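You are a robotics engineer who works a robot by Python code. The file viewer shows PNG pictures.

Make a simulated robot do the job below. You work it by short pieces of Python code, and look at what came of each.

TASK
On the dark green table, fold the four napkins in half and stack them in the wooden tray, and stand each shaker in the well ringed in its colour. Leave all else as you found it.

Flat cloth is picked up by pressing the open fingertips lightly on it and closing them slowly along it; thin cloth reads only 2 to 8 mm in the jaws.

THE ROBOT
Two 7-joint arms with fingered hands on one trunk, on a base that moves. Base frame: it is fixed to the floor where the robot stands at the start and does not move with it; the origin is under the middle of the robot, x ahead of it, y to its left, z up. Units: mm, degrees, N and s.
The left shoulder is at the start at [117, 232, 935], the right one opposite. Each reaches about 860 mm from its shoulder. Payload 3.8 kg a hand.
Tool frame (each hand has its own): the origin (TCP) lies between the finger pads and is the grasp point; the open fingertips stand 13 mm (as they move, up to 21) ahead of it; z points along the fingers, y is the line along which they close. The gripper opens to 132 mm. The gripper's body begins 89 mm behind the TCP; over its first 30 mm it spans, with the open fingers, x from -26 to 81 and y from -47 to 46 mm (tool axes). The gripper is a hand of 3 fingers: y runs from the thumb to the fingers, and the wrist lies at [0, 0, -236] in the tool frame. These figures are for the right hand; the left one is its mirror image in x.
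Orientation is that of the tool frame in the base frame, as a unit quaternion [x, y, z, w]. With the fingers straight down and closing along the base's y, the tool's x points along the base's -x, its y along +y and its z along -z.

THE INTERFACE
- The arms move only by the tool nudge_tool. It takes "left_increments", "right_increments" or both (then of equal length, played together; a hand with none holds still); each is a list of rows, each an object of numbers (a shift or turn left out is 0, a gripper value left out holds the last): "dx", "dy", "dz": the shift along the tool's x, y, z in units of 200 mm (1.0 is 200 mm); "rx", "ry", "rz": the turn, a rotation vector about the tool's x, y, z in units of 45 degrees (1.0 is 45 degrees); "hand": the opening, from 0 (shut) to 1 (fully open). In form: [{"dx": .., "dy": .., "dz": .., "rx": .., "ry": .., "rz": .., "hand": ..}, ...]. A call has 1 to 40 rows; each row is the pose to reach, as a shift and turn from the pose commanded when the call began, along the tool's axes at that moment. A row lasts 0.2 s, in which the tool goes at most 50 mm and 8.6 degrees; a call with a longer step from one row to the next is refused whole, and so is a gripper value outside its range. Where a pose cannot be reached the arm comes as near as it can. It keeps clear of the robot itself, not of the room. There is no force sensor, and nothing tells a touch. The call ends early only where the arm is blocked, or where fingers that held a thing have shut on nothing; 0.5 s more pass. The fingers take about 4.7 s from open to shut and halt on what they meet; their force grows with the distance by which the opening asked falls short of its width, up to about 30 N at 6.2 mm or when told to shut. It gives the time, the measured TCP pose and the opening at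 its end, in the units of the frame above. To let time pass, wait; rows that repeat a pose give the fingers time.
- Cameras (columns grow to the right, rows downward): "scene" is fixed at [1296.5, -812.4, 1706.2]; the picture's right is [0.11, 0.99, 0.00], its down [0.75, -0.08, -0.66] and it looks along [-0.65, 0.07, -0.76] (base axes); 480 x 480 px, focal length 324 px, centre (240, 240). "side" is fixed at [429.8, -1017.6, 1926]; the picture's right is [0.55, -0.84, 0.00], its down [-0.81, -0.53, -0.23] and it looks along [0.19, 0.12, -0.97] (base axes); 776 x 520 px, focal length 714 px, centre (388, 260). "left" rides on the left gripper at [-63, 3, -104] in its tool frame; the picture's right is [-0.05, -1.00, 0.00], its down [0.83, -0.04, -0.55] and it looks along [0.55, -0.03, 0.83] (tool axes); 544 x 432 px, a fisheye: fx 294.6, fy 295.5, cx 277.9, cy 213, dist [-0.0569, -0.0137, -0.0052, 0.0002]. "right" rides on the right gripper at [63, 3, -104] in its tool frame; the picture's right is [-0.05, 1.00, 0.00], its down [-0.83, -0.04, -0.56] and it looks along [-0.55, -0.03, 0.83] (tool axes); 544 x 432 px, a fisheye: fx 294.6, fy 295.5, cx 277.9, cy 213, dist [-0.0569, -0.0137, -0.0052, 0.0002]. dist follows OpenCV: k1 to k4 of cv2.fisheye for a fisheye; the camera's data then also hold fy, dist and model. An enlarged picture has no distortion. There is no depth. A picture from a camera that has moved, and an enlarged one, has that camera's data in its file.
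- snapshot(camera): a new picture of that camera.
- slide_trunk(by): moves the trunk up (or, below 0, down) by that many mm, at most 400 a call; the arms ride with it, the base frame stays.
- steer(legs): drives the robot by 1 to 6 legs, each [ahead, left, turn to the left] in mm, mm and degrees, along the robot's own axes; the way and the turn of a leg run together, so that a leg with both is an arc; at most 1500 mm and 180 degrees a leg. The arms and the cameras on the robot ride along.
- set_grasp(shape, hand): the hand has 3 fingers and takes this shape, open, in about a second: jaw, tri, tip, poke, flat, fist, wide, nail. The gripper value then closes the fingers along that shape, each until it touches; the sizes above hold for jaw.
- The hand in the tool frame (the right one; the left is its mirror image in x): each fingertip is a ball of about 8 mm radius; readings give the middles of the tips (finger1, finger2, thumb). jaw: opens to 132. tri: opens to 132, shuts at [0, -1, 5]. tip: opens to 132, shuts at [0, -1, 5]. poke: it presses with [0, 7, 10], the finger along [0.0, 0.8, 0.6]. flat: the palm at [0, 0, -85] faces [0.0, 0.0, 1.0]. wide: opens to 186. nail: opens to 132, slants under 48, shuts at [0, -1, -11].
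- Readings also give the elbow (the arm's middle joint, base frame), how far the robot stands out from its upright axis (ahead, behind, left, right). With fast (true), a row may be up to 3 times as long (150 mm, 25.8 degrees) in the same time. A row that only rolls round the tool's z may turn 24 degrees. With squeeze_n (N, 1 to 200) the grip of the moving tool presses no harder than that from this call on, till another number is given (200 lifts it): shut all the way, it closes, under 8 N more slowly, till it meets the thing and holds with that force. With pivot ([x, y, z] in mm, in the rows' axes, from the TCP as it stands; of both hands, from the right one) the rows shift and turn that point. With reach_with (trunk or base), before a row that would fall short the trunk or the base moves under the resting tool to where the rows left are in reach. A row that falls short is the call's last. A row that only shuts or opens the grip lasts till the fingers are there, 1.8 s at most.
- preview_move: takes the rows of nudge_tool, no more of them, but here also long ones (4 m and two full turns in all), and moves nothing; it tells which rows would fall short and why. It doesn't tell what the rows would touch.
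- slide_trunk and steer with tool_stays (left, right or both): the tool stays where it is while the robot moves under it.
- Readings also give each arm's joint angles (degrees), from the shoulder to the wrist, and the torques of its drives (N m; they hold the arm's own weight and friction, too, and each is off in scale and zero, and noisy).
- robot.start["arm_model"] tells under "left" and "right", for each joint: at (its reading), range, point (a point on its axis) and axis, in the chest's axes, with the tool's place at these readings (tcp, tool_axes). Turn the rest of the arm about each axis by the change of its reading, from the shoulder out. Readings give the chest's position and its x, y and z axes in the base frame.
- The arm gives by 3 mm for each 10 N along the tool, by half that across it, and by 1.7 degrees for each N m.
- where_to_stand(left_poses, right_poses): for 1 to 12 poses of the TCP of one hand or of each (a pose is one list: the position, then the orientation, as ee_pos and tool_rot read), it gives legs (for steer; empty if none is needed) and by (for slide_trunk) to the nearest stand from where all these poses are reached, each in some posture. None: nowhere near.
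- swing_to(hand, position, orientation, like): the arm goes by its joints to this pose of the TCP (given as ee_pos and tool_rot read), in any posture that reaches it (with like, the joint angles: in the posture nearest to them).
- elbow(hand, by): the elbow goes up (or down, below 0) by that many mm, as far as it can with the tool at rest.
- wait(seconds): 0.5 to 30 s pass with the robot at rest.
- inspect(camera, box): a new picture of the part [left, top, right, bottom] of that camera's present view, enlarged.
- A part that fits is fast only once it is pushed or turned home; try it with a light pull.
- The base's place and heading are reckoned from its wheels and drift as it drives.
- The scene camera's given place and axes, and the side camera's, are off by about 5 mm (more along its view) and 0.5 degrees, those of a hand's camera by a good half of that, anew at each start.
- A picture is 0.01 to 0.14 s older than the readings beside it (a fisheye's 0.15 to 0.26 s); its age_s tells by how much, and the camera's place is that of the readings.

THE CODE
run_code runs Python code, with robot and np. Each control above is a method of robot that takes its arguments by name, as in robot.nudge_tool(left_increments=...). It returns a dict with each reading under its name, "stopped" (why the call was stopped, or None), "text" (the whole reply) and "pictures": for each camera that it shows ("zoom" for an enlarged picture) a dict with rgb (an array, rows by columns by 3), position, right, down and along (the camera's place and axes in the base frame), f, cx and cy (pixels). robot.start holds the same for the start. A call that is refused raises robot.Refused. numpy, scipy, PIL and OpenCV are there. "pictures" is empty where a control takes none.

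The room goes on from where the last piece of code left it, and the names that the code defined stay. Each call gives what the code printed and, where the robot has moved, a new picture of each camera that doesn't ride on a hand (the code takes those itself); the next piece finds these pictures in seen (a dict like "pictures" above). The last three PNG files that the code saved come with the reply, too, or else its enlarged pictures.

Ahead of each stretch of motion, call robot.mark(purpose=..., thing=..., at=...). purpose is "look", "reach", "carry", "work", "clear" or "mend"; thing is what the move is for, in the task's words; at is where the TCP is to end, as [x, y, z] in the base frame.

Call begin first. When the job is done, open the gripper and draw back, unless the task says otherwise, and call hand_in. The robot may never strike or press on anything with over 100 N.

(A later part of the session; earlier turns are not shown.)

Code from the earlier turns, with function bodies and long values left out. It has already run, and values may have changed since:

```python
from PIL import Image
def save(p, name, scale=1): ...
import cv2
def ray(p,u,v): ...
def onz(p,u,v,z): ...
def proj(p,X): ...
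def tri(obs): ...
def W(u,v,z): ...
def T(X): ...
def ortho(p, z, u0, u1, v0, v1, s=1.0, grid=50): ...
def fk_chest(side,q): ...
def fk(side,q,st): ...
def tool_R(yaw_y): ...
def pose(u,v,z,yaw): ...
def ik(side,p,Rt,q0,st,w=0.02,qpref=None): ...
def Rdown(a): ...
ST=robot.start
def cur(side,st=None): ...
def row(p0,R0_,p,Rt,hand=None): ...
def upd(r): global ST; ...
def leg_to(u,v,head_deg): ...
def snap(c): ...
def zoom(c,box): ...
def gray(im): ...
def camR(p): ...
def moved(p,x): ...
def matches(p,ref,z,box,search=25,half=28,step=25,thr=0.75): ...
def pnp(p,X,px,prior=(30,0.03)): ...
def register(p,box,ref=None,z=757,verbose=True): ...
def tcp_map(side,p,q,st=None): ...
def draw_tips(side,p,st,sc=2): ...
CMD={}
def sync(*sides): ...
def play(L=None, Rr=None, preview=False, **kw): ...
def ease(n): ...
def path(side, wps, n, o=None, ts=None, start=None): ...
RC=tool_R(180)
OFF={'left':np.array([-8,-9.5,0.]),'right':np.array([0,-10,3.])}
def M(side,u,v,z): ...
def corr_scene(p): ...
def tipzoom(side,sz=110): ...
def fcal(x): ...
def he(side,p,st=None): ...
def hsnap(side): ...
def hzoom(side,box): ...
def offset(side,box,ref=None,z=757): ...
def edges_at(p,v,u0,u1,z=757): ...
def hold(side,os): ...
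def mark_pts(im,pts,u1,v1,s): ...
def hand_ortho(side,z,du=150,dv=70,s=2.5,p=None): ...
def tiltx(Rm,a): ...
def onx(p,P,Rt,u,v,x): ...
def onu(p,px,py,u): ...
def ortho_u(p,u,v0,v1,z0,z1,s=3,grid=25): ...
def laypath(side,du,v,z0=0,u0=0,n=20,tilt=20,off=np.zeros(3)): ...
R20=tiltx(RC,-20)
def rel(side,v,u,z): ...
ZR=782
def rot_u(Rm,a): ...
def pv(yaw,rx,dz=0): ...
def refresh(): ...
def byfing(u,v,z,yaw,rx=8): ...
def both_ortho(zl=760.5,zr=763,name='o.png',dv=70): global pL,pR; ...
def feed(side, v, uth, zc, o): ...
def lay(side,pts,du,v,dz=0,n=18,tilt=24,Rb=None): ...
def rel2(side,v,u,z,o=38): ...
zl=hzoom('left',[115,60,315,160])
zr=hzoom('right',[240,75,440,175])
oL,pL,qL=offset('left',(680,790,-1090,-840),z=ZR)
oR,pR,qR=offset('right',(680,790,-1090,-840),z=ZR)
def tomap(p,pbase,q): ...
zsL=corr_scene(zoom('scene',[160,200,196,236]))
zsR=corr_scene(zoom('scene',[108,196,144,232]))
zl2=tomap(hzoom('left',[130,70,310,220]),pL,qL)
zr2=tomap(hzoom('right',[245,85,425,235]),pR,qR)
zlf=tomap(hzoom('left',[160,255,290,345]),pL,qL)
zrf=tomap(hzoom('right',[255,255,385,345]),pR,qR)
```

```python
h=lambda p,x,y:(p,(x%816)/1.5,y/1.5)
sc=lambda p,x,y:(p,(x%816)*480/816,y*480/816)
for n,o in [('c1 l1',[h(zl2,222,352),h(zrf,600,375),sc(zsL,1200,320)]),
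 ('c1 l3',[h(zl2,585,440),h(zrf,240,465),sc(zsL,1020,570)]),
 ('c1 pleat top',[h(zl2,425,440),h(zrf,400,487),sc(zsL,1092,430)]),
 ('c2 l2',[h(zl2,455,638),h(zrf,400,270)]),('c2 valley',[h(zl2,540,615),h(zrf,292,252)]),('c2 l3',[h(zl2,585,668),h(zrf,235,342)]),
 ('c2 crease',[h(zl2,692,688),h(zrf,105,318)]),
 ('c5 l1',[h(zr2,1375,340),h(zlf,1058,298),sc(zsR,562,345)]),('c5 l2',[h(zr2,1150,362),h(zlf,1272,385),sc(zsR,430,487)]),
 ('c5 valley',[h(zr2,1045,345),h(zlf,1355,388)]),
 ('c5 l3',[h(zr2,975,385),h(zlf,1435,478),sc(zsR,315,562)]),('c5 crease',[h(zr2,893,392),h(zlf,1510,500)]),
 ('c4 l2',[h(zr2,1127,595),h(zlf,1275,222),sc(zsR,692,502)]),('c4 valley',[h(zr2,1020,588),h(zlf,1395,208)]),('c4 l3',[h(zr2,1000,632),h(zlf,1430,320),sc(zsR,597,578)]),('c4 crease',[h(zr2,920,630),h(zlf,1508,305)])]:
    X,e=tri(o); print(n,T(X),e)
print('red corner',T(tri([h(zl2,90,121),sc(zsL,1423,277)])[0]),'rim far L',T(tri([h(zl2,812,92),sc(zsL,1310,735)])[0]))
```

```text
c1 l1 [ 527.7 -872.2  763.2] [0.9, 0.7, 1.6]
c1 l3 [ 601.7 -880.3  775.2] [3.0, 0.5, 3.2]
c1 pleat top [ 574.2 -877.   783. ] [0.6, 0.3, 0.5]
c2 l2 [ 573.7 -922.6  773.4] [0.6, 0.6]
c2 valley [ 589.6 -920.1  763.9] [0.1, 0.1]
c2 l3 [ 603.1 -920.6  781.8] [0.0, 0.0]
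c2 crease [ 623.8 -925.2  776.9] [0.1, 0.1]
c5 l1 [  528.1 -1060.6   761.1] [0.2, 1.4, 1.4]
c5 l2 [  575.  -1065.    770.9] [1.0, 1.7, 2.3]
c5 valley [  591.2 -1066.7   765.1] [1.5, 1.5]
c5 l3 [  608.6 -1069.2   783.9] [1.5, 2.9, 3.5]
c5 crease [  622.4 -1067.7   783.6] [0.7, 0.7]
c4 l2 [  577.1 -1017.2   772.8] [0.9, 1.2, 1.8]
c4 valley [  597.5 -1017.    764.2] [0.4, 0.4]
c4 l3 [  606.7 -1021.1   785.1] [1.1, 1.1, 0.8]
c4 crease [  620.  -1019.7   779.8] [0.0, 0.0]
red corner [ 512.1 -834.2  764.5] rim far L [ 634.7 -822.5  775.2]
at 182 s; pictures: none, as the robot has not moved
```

```python
OFF['left']=np.array([-5.3,-14.2,5.0]);OFF['right']=np.array([-1.9,-10,6.8])
sync()
RLp=tiltx(RC,9); RRp=tiltx(RC,11)
gl=M('left',605.5,-911,781.5); gr=M('right',602.5,-1049,781.8)
robot.mark(purpose='mend',thing='blue napkin',at=gl.tolist())
sl=path('left',[(gl+W(2,2,38),tiltx(RC,7)),(gl+W(0,0,16),RLp),(gl,RLp)],12,o=32,ts=[0,.55,.8,1])
sr=path('right',[(gr+W(2,-2,38),tiltx(RC,9)),(gr+W(0,0,16),RRp),(gr,RRp)],12,o=26,ts=[0,.55,.8,1])
# preview the later lay-down toward the robot as well
ptsb=[(612,872,0),(604,857,-0.1),(587,842,-0.3),(563,822,-0.6),(540,803,-0.85),(524,790,-1)]
t=play(L=sl+[(W(u,T(gl)[1],z),tiltx(RC,-22*k),0) for u,z,k in ptsb],Rr=sr+[(W(u,T(gr)[1],z),tiltx(RC,-22*k),0) for u,z,k in ptsb],preview=True); print(t)
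if 'every row' in t:
    r=play(L=sl,Rr=sr)
    print(ST['left_joint torques'],ST['right_joint torques'])
    save(np.hstack([zoom('left',[170,100,380,290])['rgb'],zoom('right',[175,100,385,290])['rgb']]),'h.png',1.5)
    save(zoom('scene',[105,180,195,245]),'s.png',1.5)
```

```text
right hand would fall short: row 17, 18 (row 17: joint 4 at its end (1 is at the shoulder); short by 5.0 mm and 1.0 degrees; the last pose is in reach with the trunk moved by -50.0 mm; with reach_with the robot looks for a place from which the rows are in reach)
left fingertips at the last pose, as now bent (base frame): [[282.0, -1002.0, 774.0], [277.0, -1026.0, 774.0], [332.0, -1026.0, 797.0]]
right fingertips at the last pose, as now bent (base frame): [[248.0, -1156.0, 774.0], [253.0, -1132.0, 775.0], [303.0, -1156.0, 798.0]]
at 182 s; pictures: scene, side
```

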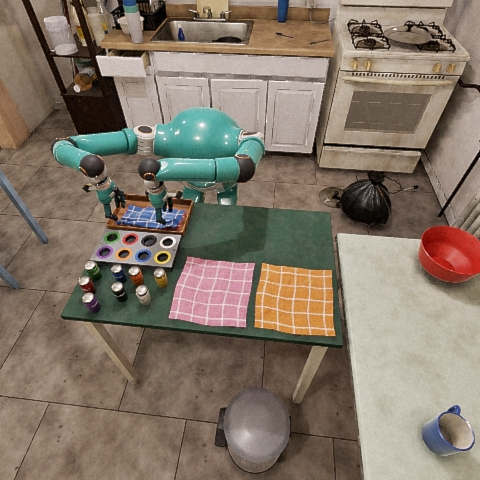

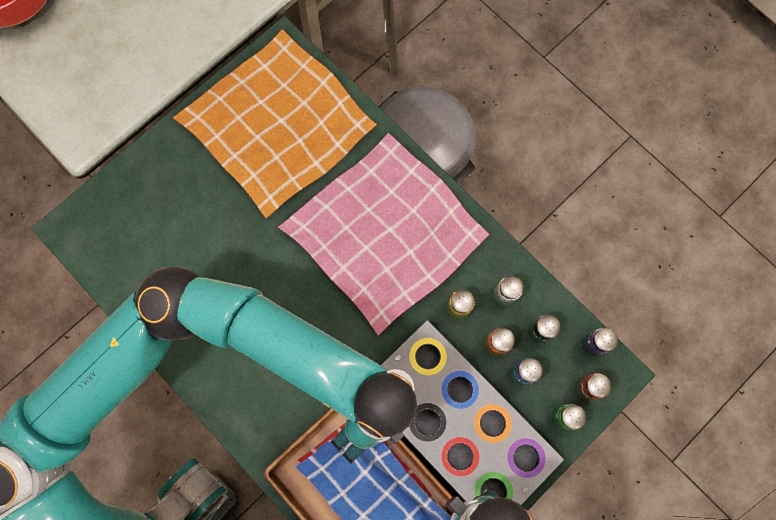

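```python
r=play(L=sl,Rr=sr)
print(ST['left_joint torques'],ST['right_joint torques'])
save(np.hstack([zoom('left',[170,100,380,290])['rgb'],zoom('right',[175,100,385,290])['rgb']]),'h.png',1.5)
save(zoom('scene',[105,180,195,245]),'s.png',1.5)
```

```text
left at [ 599.7 -925.8  787.6] err [-0.5 -0.6  1.1] 0.3 deg grip 30.4 tips [[-12.3, 24.5, 5.9], [11.7, 23.9, 4.9], [-0.1, -22.9, 3.6]] q [144.9, 32.4, -84.1, 95.8, -80.1, 85.4, 94.3]
right at [  600.7 -1058.8   789.1] err [0.1 0.2 0.5] 0.4 deg grip 27.7 tips [[11.8, 21.3, 4.9], [-11.6, 21.7, 4.3], [-0.2, -22.2, 4.7]] q [122.7, 88.1, -66.9, 128.6, 96.4, -89.6, -110.3]
[15.68, 6.15, 5.63, -1.36, -0.61, 0.29, 0.43] [10.51, 3.14, 5.7, -2.16, -0.14, 0.06, 0.01]
at 184 s; pictures: scene, side, h.png, s.png
```

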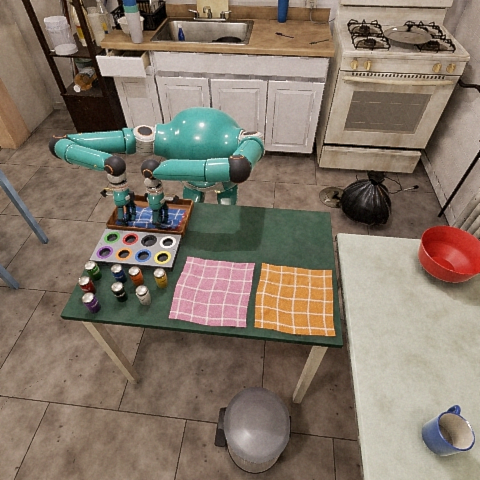

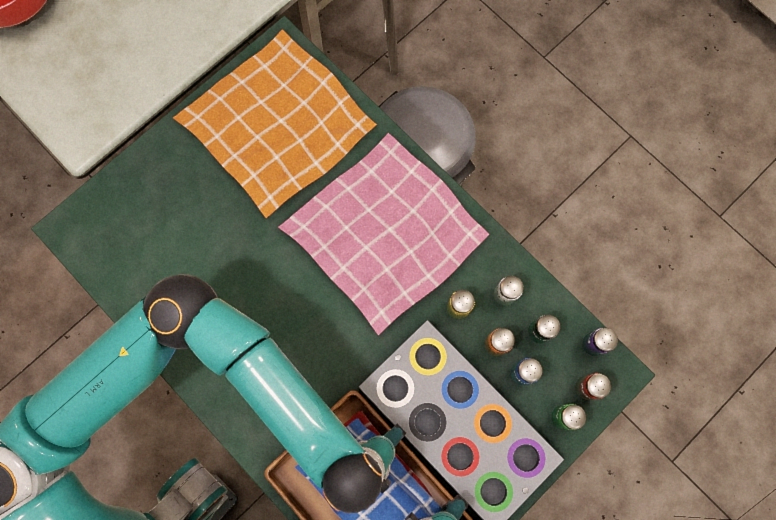

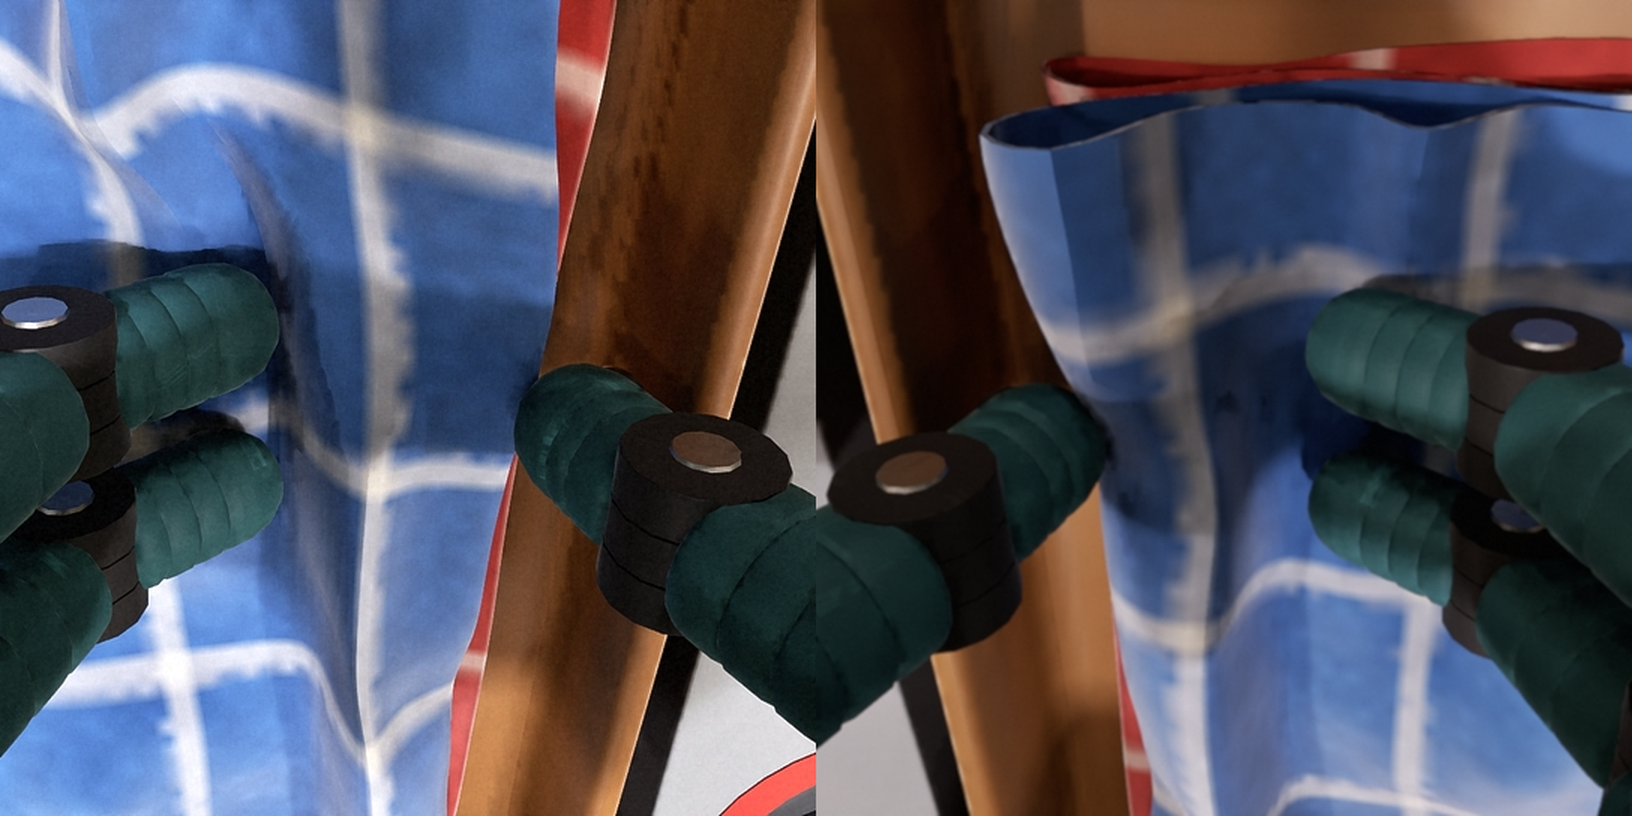

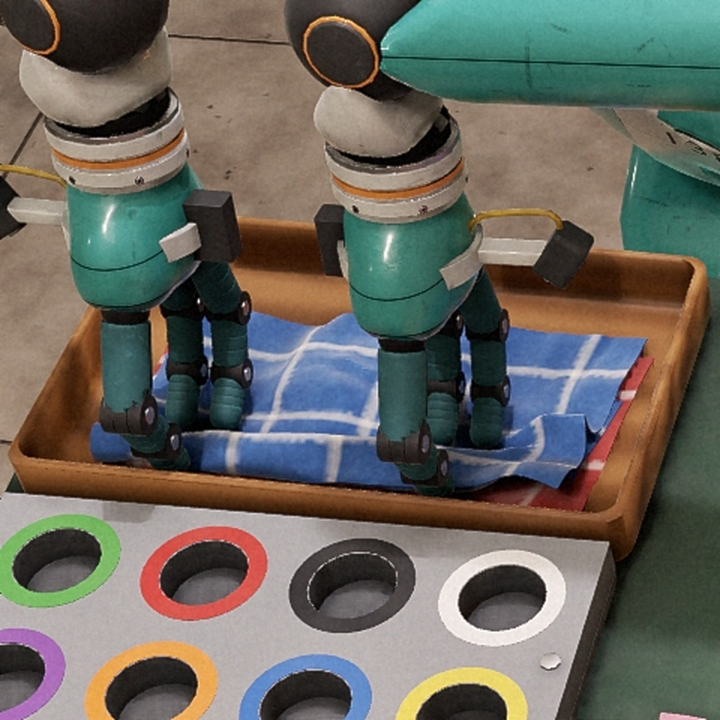

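```python
r=play(L=hold('left',[0,0]),Rr=hold('right',[0,0]))
save(np.hstack([zoom('left',[170,100,380,290])['rgb'],zoom('right',[175,100,385,290])['rgb']]),'h0.png',1.2)
if not r['stopped']:
    r=play(L=path('left',[(gl+W(-6,-1,35),tiltx(RC,6))],5),Rr=path('right',[(gr+W(-4,1,35),tiltx(RC,7))],5))
    save(np.hstack([snap('left')['rgb'],snap('right')['rgb']]),'h.png',1.5)
    save(zoom('scene',[105,170,195,245]),'s.png',1.5)
```

```text
left at [ 600.  -926.3  787.6] err [-0.2 -1.1  1.1] 0.3 deg grip 0.0 tips [[-11.9, 5.4, 7.2], [12.6, 3.8, 5.2], [-0.5, -5.5, 5.3]] q [145.0, 32.3, -84.1, 95.7, -80.2, 85.4, 94.2]
right at [  601.1 -1058.3   789.1] err [0.5 0.7 0.5] 0.2 deg grip 0.0 tips [[12.0, 2.3, 4.6], [-12.0, 5.3, 7.2], [-0.2, -7.4, 5.3]] q [122.8, 88.0, -66.8, 128.6, 96.5, -89.6, -110.3]
left at [ 594.5 -927.1  822.1] err [ 0.3 -0.9  0.6] 0.4 deg grip 0.0 tips [[-11.9, 5.4, 7.2], [12.6, 3.8, 5.2], [-0.3, -4.9, 5.2]] q [146.9, 32.6, -81.2, 92.5, -75.2, 89.0, 91.9]
right at [  597.2 -1057.2   824.3] err [0.6 0.8 0.7] 0.3 deg grip 0.0 tips [[12.0, 2.3, 4.6], [-12.0, 5.3, 7.2], [-0.2, -7.4, 5.3]] q [128.3, 86.6, -66.8, 123.4, 104.2, -95.0, -112.9]
at 188 s; pictures: scene, side, h0.png, h.png, s.png
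```

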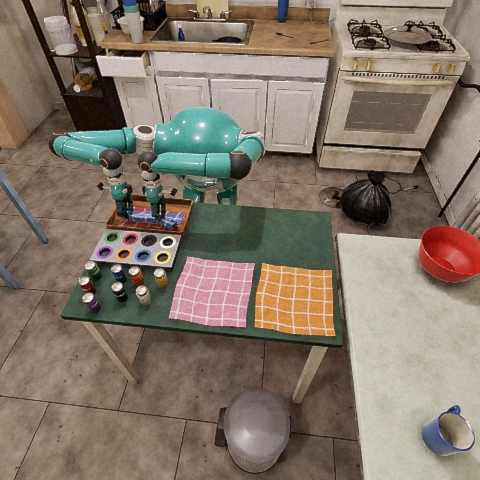

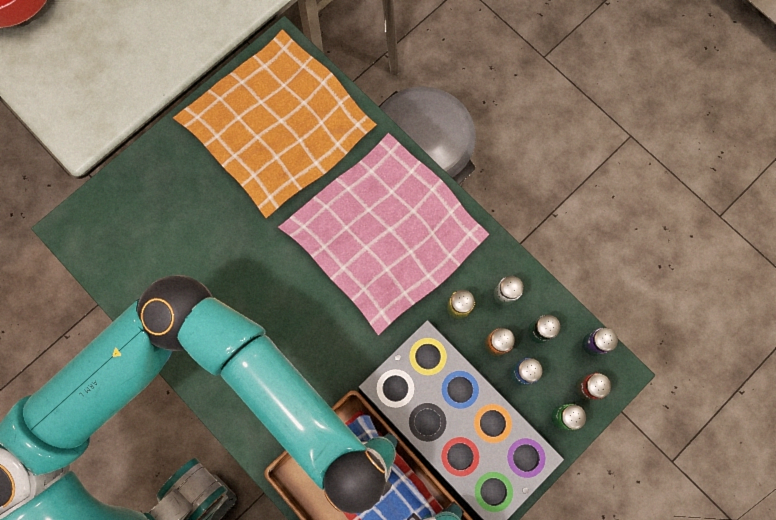

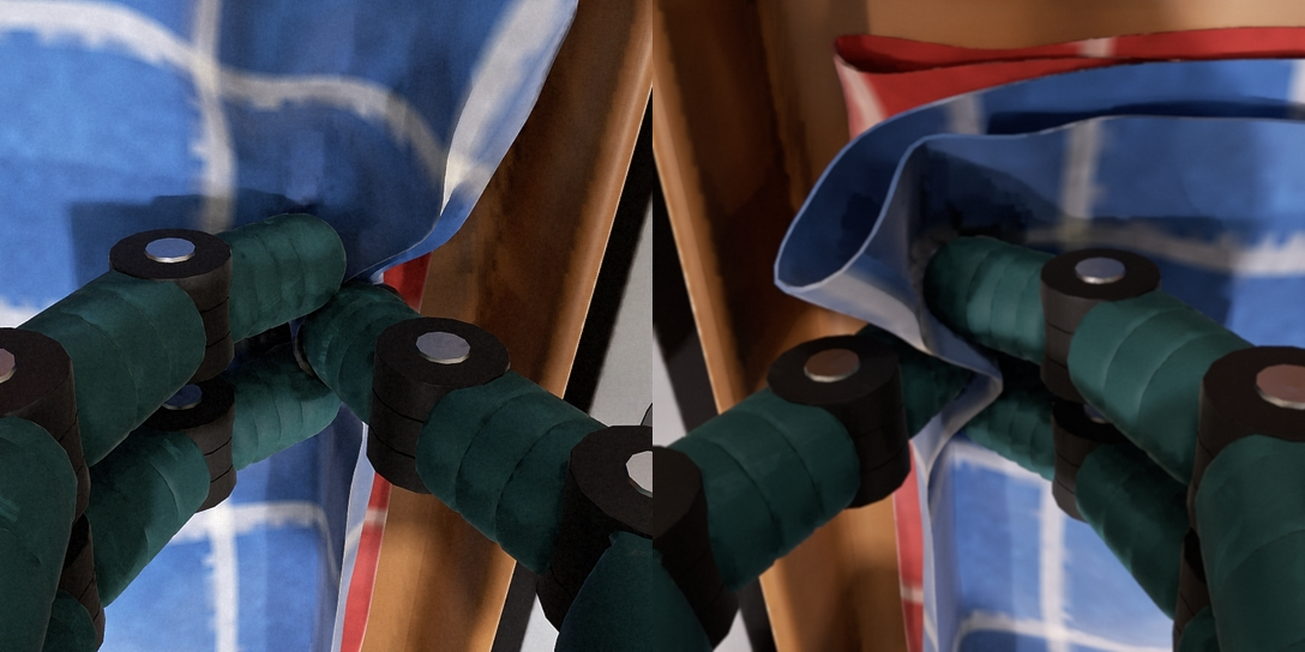

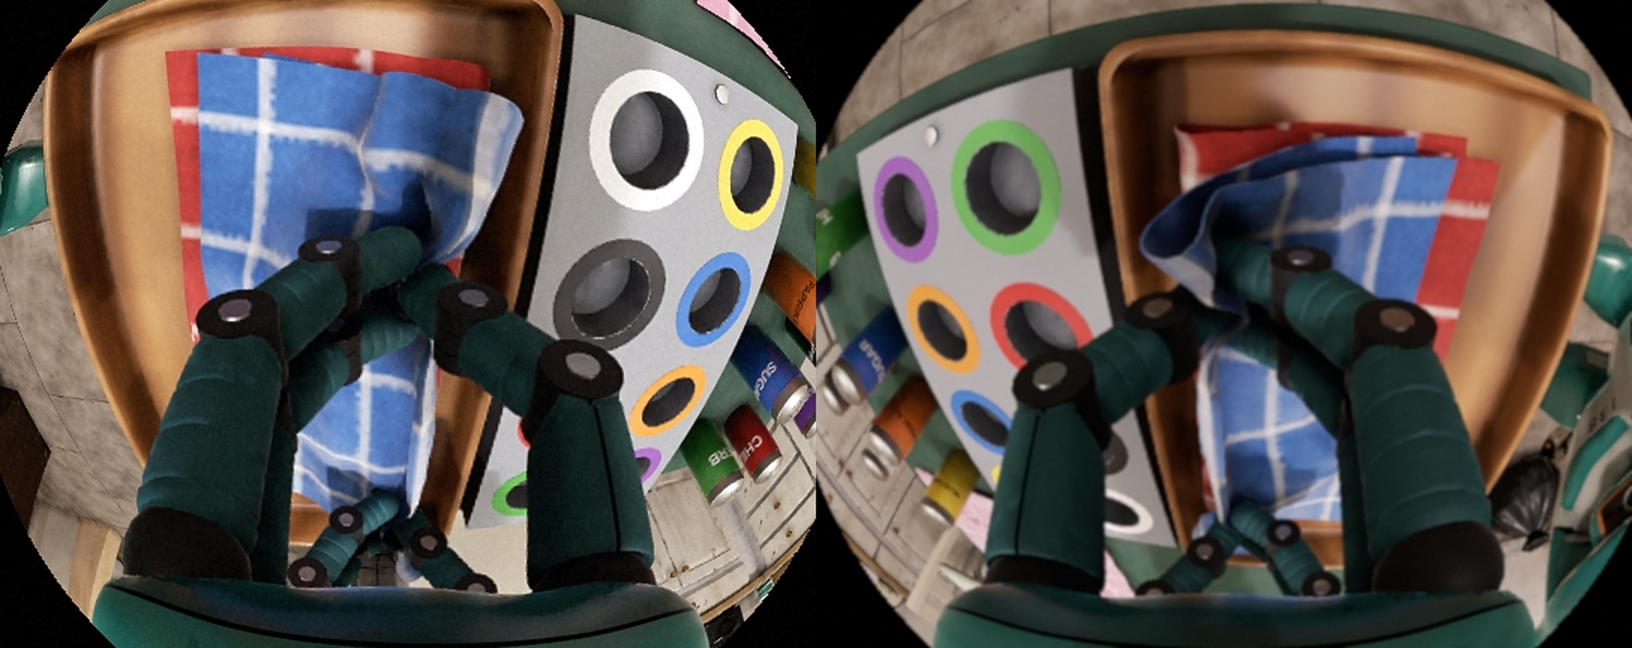

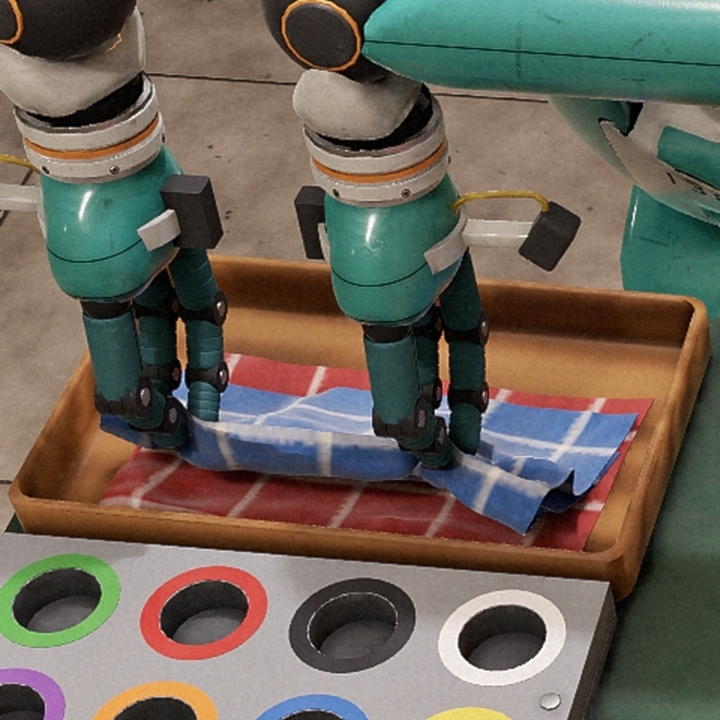

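```python
r=play(L=path('left',[(W(590,-926.5,896),RC)],9),Rr=path('right',[(W(593,-1058,898),RC)],9))
pL=hsnap('left');pR=hsnap('right')
save(np.hstack([pL['rgb'],pR['rgb']]),'h.png',1.5)
zs=corr_scene(zoom('scene',[105,160,205,260])); save(zs,'s.png',1.8)
save(ortho_u(zs,596,-1120,-820,760,940),'o.png')
```

```text
left at [ 589.8 -927.5  896.1] err [-0.2 -1.   0.1] 0.2 deg grip 0.0 tips [[-11.9, 5.4, 7.2], [12.6, 3.8, 5.2], [-0.3, -4.9, 5.2]] q [151.2, 31.6, -76.2, 81.0, -65.9, 98.3, 85.2]
right at [  593.1 -1057.4   898.9] err [0.1 0.6 0.9] 0.5 deg grip 0.0 tips [[12.0, 2.3, 4.6], [-12.0, 5.3, 7.2], [-0.2, -7.4, 5.3]] q [135.1, 81.8, -63.0, 110.9, 114.6, -108.4, -115.4]
at 191 s; pictures: scene, side, h.png, s.png, o.png
```

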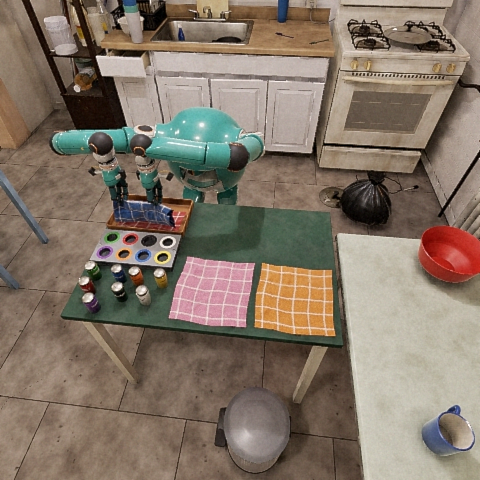

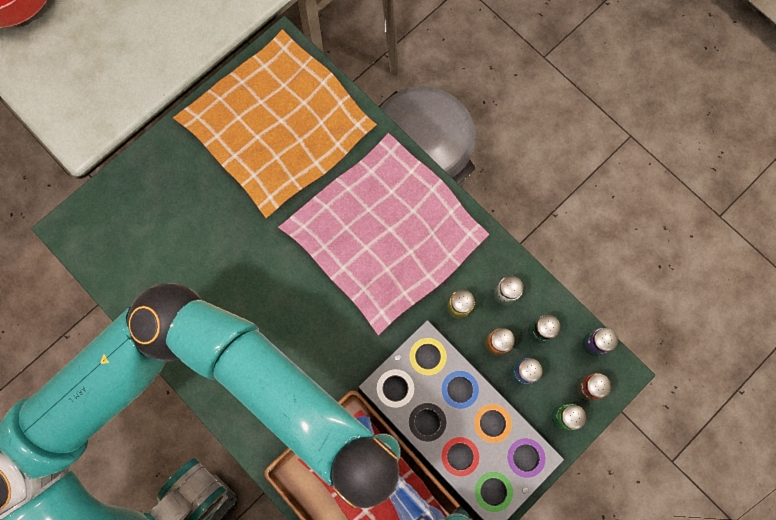

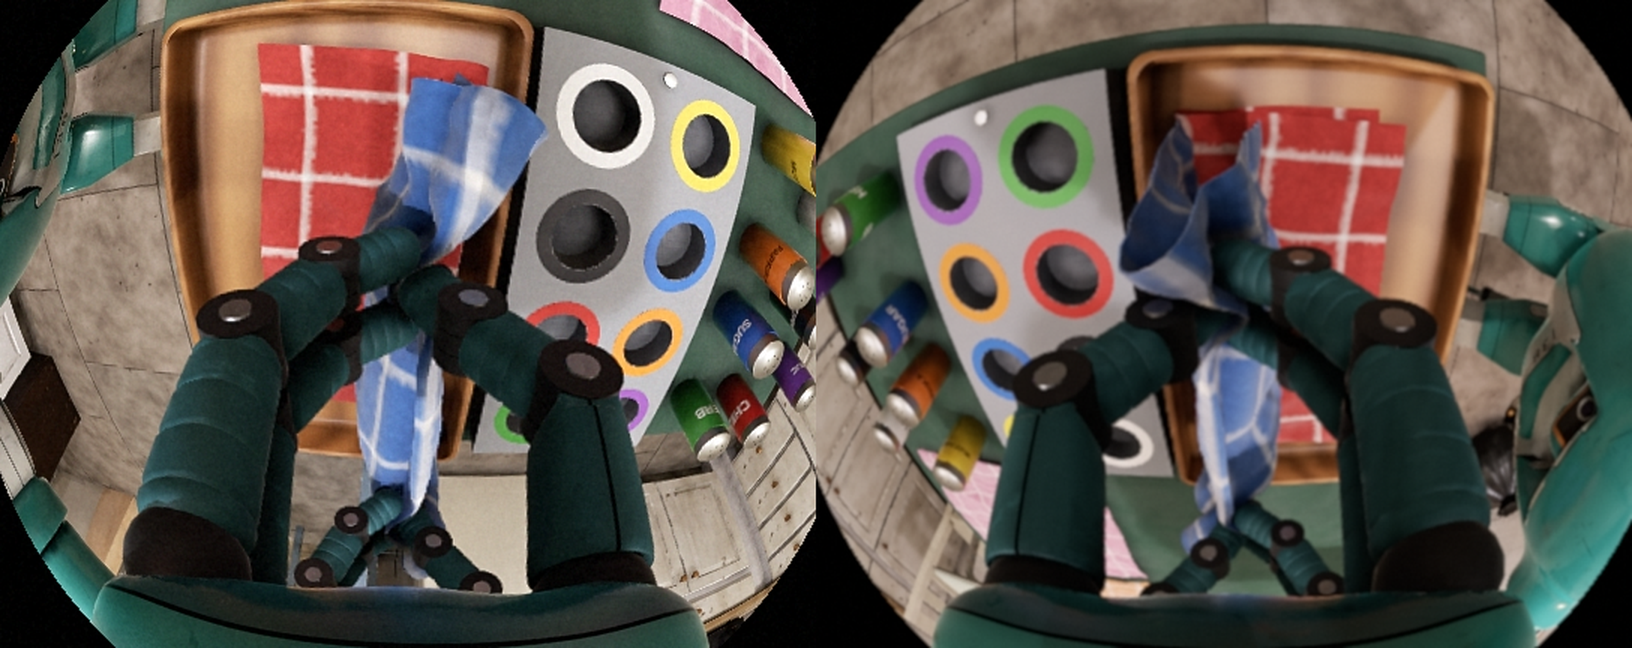

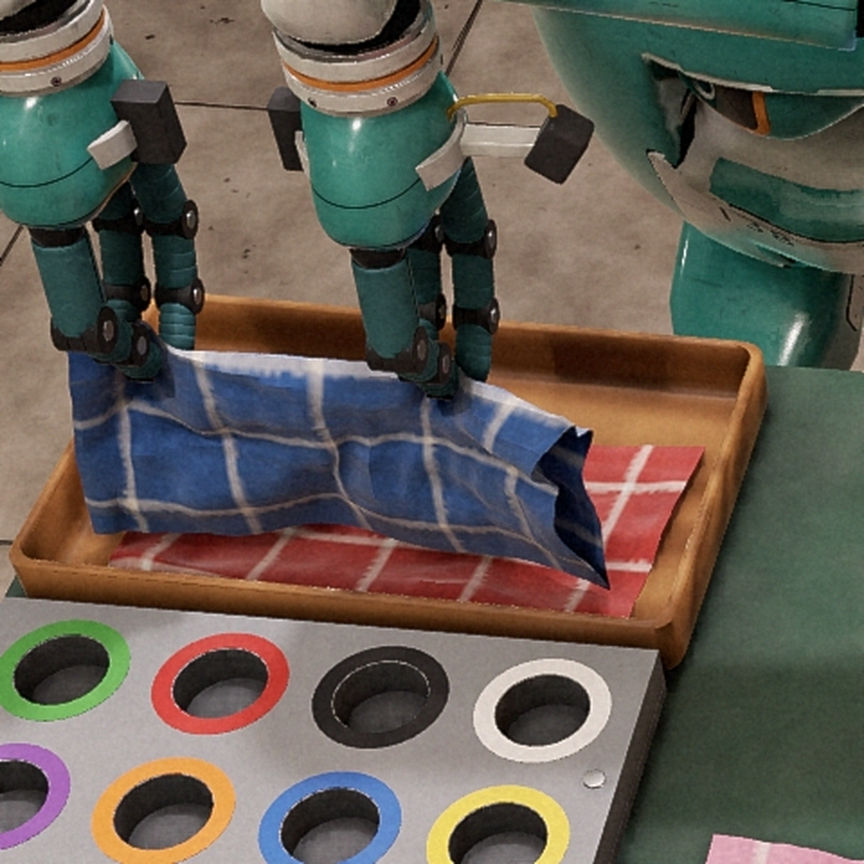

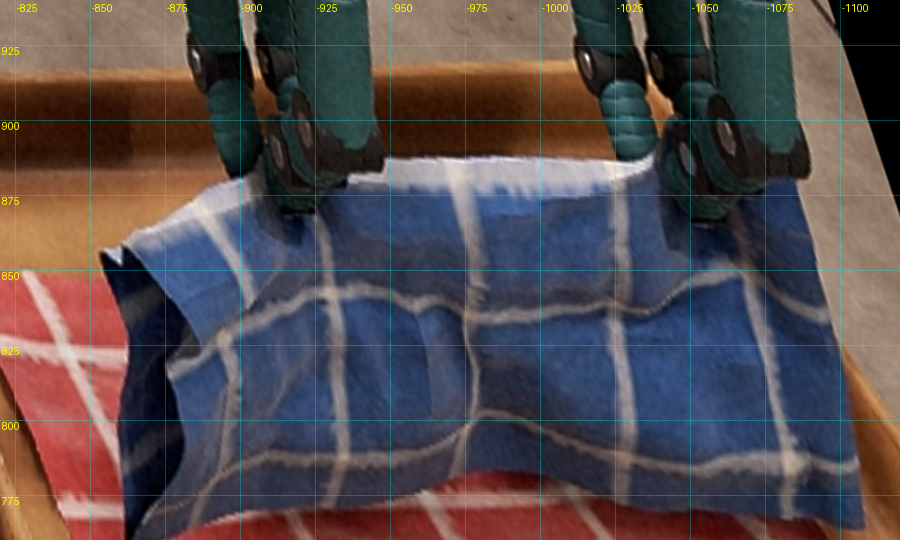

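```python
print({s:(T(cur(s)[0]).round(1)) for s in ('left','right')})
```

```text
{'left': array([ 589.8, -927.5,  896.1]), 'right': array([  593.1, -1057.4,   898.9])}
at 191 s; pictures: none, as the robot has not moved
```

```python
ps=snap('scene'); pd=snap('side')
c=proj(ps,np.array([W(590,-990,840)]))[0]; print(c)
z1=zoom('scene',[c[0]-55,c[1]-55,c[0]+55,c[1]+55]); save(z1,'a.png',1.6)
c=proj(pd,np.array([W(560,-980,800)]))[0]; print(c)
z2=zoom('side',[c[0]-150,c[1]-130,c[0]+150,c[1]+130]); save(z2,'b.png',1.3)
pL=hsnap('left');pR=hsnap('right'); save(np.hstack([pL['rgb'],pR['rgb']]),'c.png',1.3)
```

```text
[139.2 209.7]
[385.4 508.7]
Traceback (most recent call last):
  File "code73", line 6, in <module>
    z2=zoom('side',[c[0]-150,c[1]-130,c[0]+150,c[1]+130]); save(z2,'b.png',1.3)
  File "code9", line 3, in zoom
    def zoom(c,box): return robot.inspect(camera=c,box=[float(b) for b in box])['pictures']['zoom']
                            ~~~~~~~~~~~~~^^^^^^^^^^^^^^^^^^^^^^^^^^^^^^^^^^^^^^
Refused: 638.6592105950633 is not a number from 0 to 520
at 191 s; pictures: a.png
```

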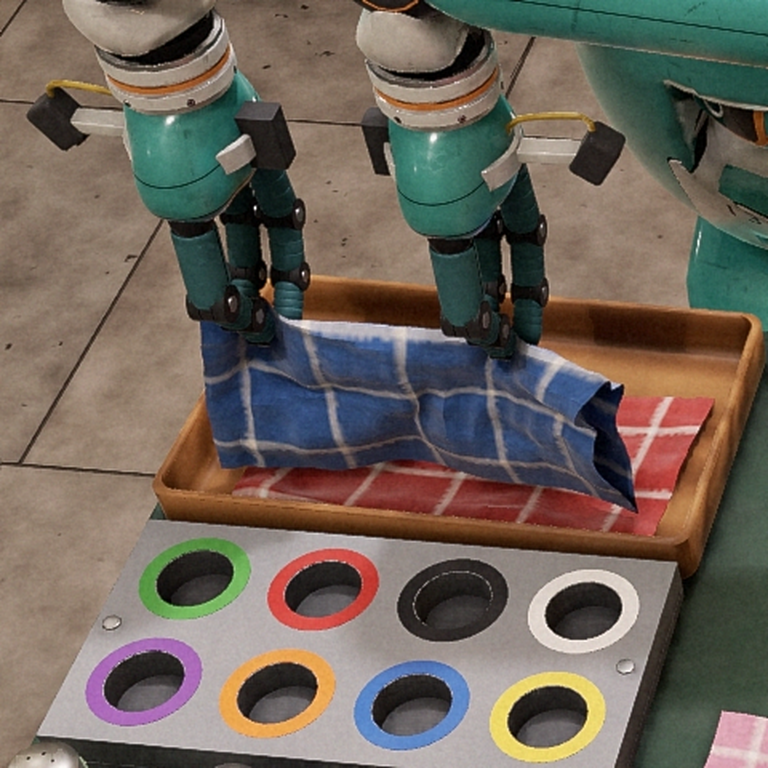

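```python
z2=zoom('side',[240,300,540,520]); save(z2,'b.png',1.3)
pL=hsnap('left');pR=hsnap('right'); save(np.hstack([pL['rgb'],pR['rgb']]),'c.png',1.4)
save(snap('scene'),'a.png',1.8)
```

```text
at 191 s; pictures: b.png, c.png, a.png
```

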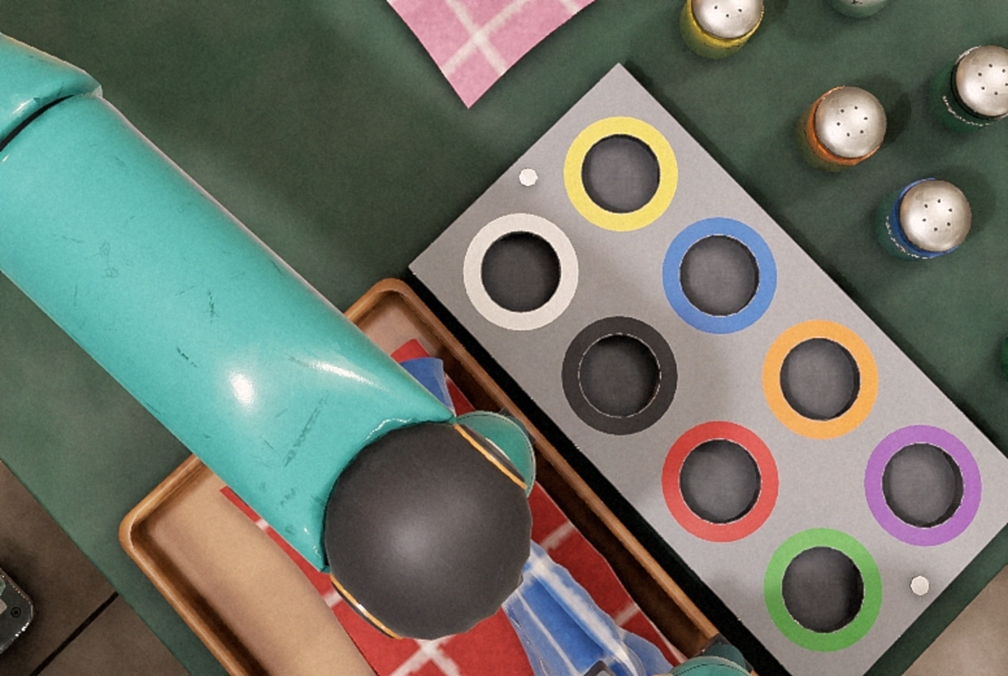

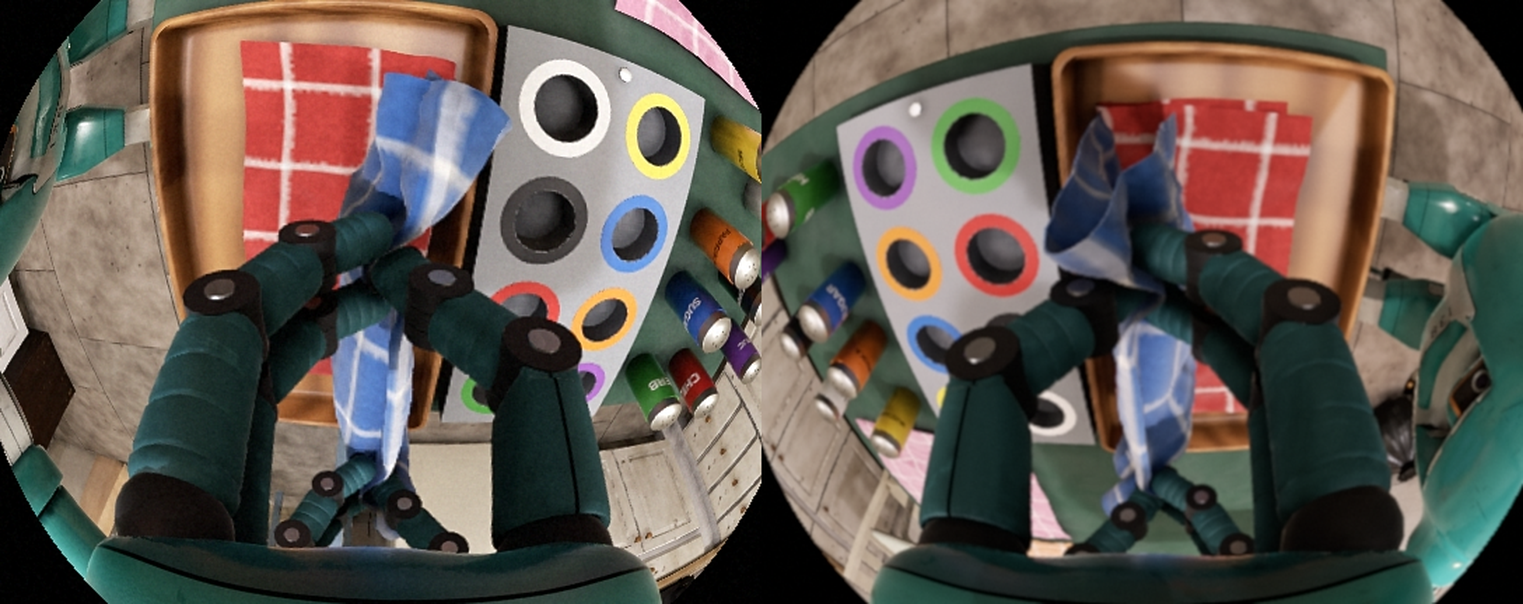

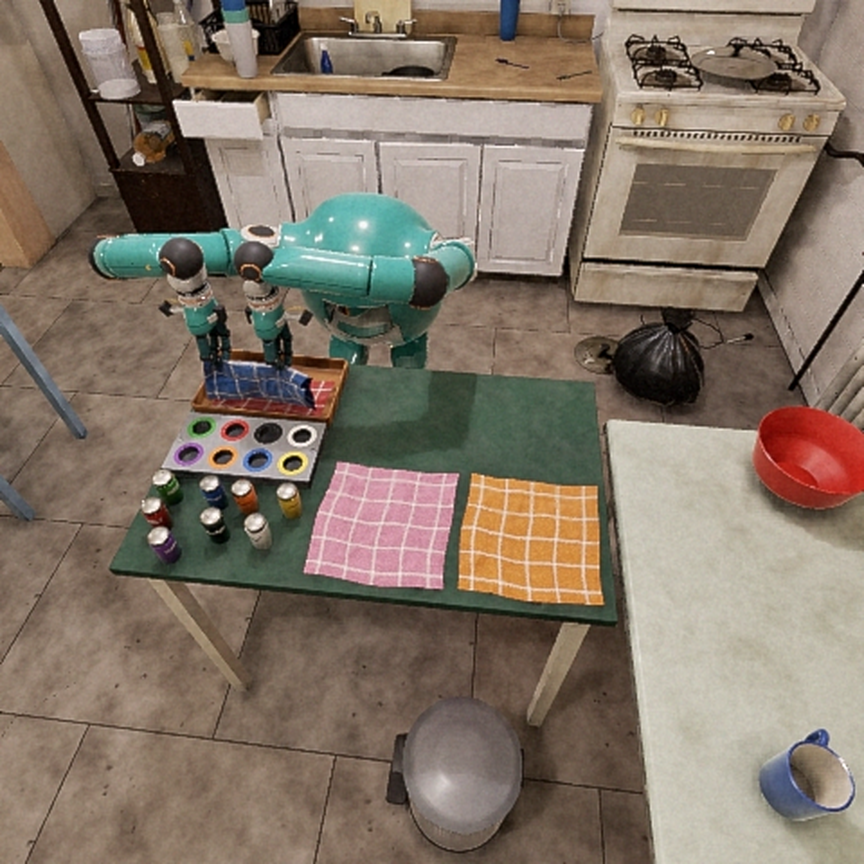

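```python
def laym(side,v,du=0,dz=0,n=22,tilt=11):
    pts=[(617,897,0),(611,880,0.05),(588,858,0.3),(558,834,0.6),(528,812,0.85),(506,799,1)]
    return path(side,[(W(u+du,v,z+dz),tiltx(RC,tilt*t)) for u,z,t in pts],n)
Ls=laym('left',-925.5,du=-4,dz=-2); Rs=laym('right',-1058,du=0,dz=0)
print(play(Ls,Rs,preview=True))
```

```text
every row is in reach
left fingertips at the last pose, as now bent (base frame): [[281.0, -1002.0, 789.0], [277.0, -1026.0, 791.0], [288.0, -1016.0, 793.0]]
right fingertips at the last pose, as now bent (base frame): [[253.0, -1156.0, 794.0], [256.0, -1132.0, 792.0], [265.0, -1146.0, 796.0]]
at 191 s; pictures: scene, side
```

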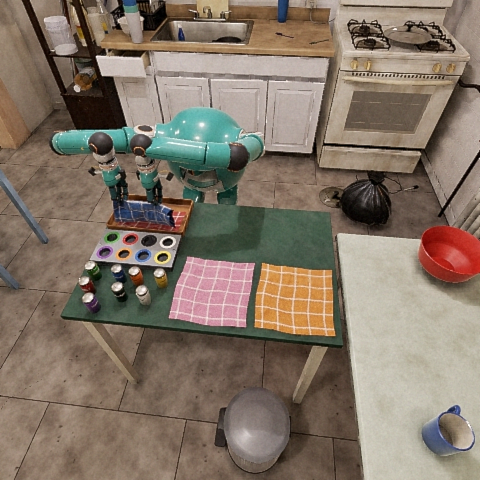

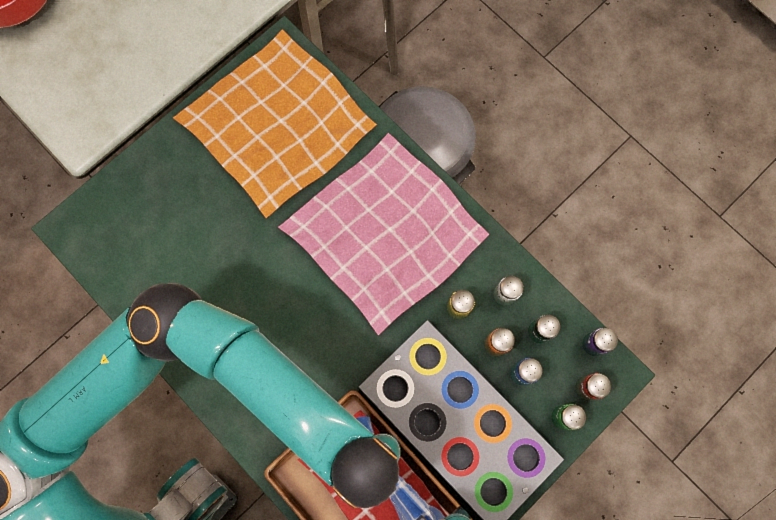

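```python
robot.mark(purpose='carry',thing='blue napkin',at=[float(x) for x in W(504,-992,798)])
r=play(Ls,Rs)
def scz(u,v,z,h=55,name='a.png',sc=1.5):
    c=proj(snap('scene'),np.array([W(u,v,z)]))[0]
    z1=zoom('scene',[c[0]-h,c[1]-h,c[0]+h,c[1]+h]); save(z1,name,sc); return z1
def hands(name='c.png',sc=1.4):
    global pL,pR
    pL=hsnap('left');pR=hsnap('right'); save(np.hstack([pL['rgb'],pR['rgb']]),name,sc)
z1=scz(560,-985,800); hands()
```

```text
left at [ 501.9 -926.1  796.3] err [-0.1 -0.6 -0.7] 0.2 deg grip 0.0 tips [[-11.9, 5.4, 7.2], [12.6, 3.8, 5.2], [-0.3, -4.9, 5.2]] q [150.5, 30.9, -82.0, 112.0, -77.8, 84.3, 113.1]
right at [  508.  -1058.    799.7] err [2.  0.  0.7] 0.3 deg grip 0.0 tips [[12.0, 2.3, 4.6], [-12.0, 5.3, 7.2], [-0.2, -7.4, 5.3]] q [89.1, 75.6, -14.9, 143.9, 102.9, -115.1, -93.7]
at 196 s; pictures: scene, side, a.png, c.png
```

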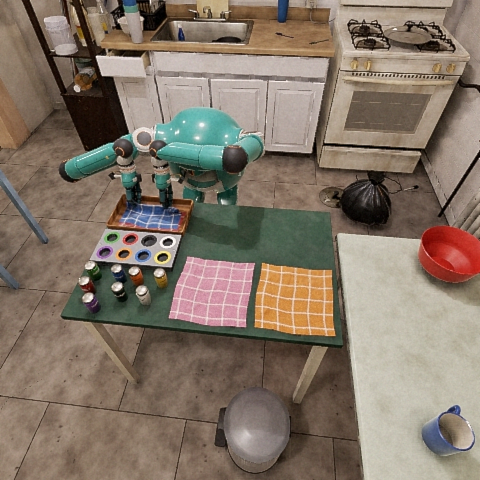

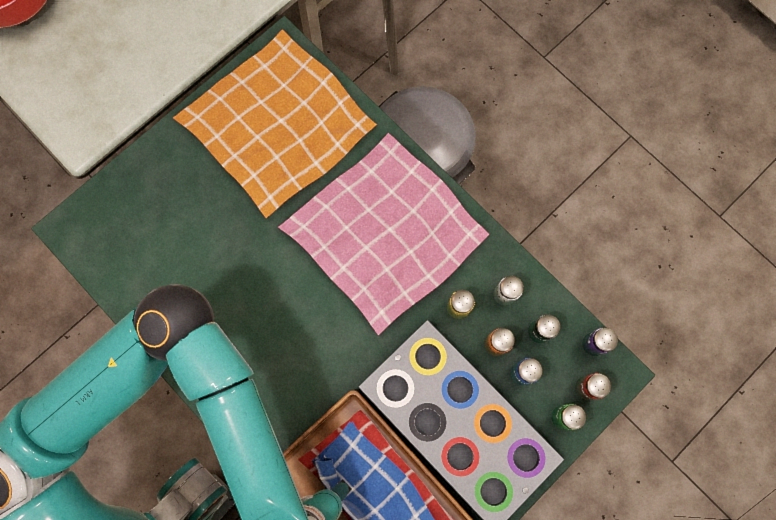

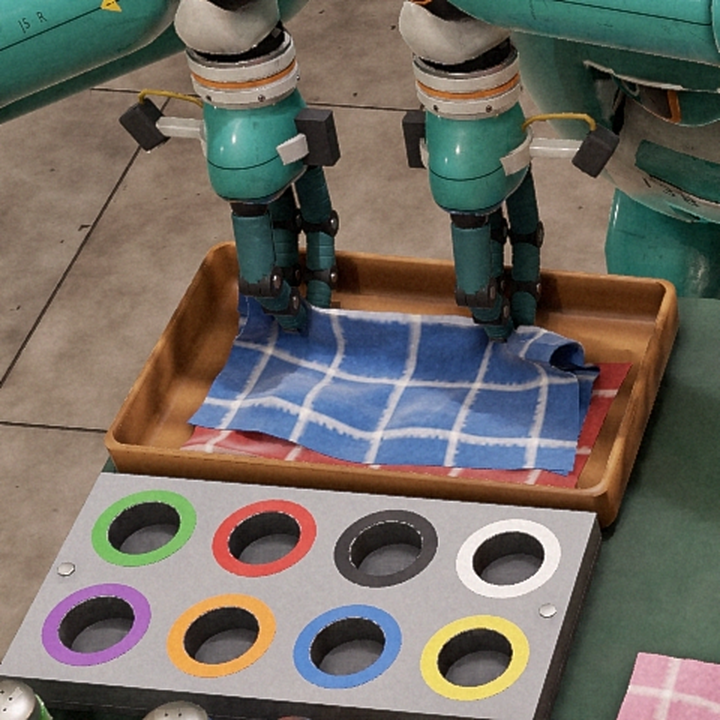

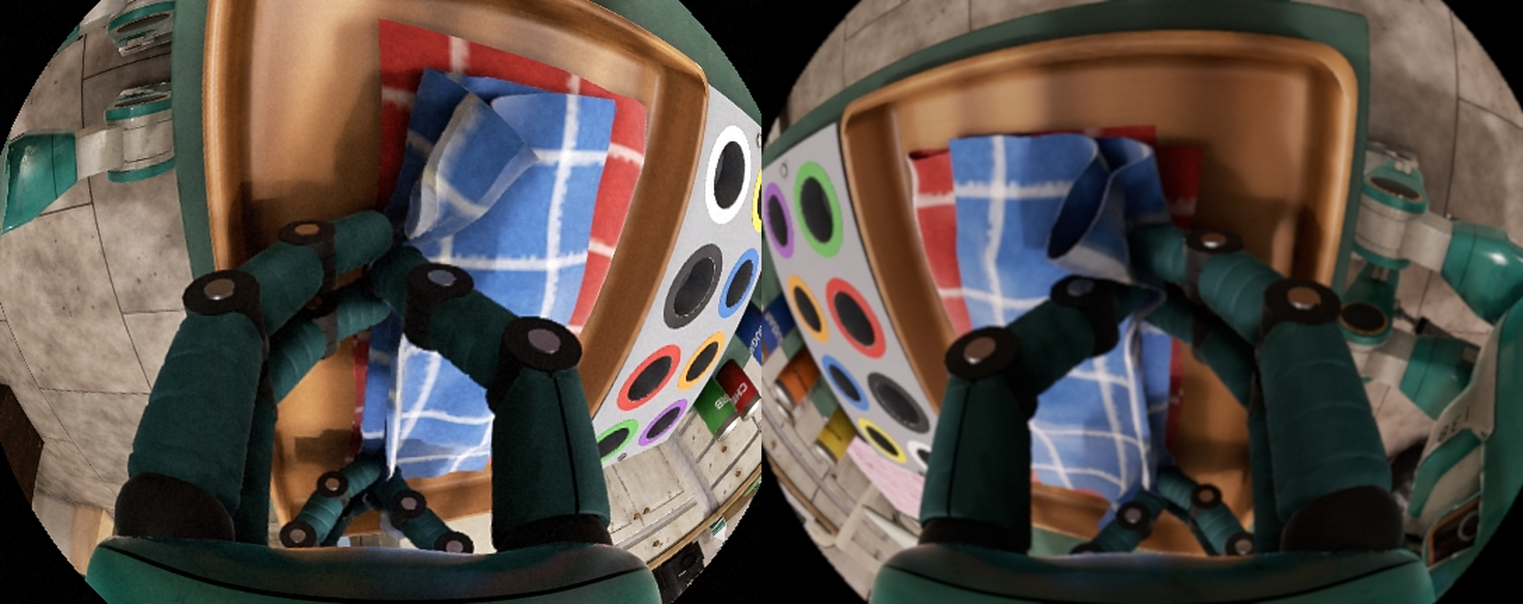

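```python
zl=hzoom('left',[230,0,490,220]); zr=hzoom('right',[90,50,350,260])
a=Image.fromarray(zl['rgb']); b=Image.fromarray(zr['rgb']); print(a.size,b.size)
h=700
a=a.resize((int(a.width*h/a.height),h),Image.LANCZOS); b=b.resize((int(b.width*h/b.height),h),Image.LANCZOS)
save(np.hstack([np.array(a),np.array(b)]),'c.png',1)
save(np.hstack([ortho(pL,772,440,650,-1000,-820,3,25),ortho(pR,773,440,650,-1150,-980,3,25)]),'o.png',1.2)
z1=scz(530,-880,790,h=22,sc=1.3)
```

```text
(544, 544) (544, 544)
at 196 s; pictures: c.png, o.png, a.png
```

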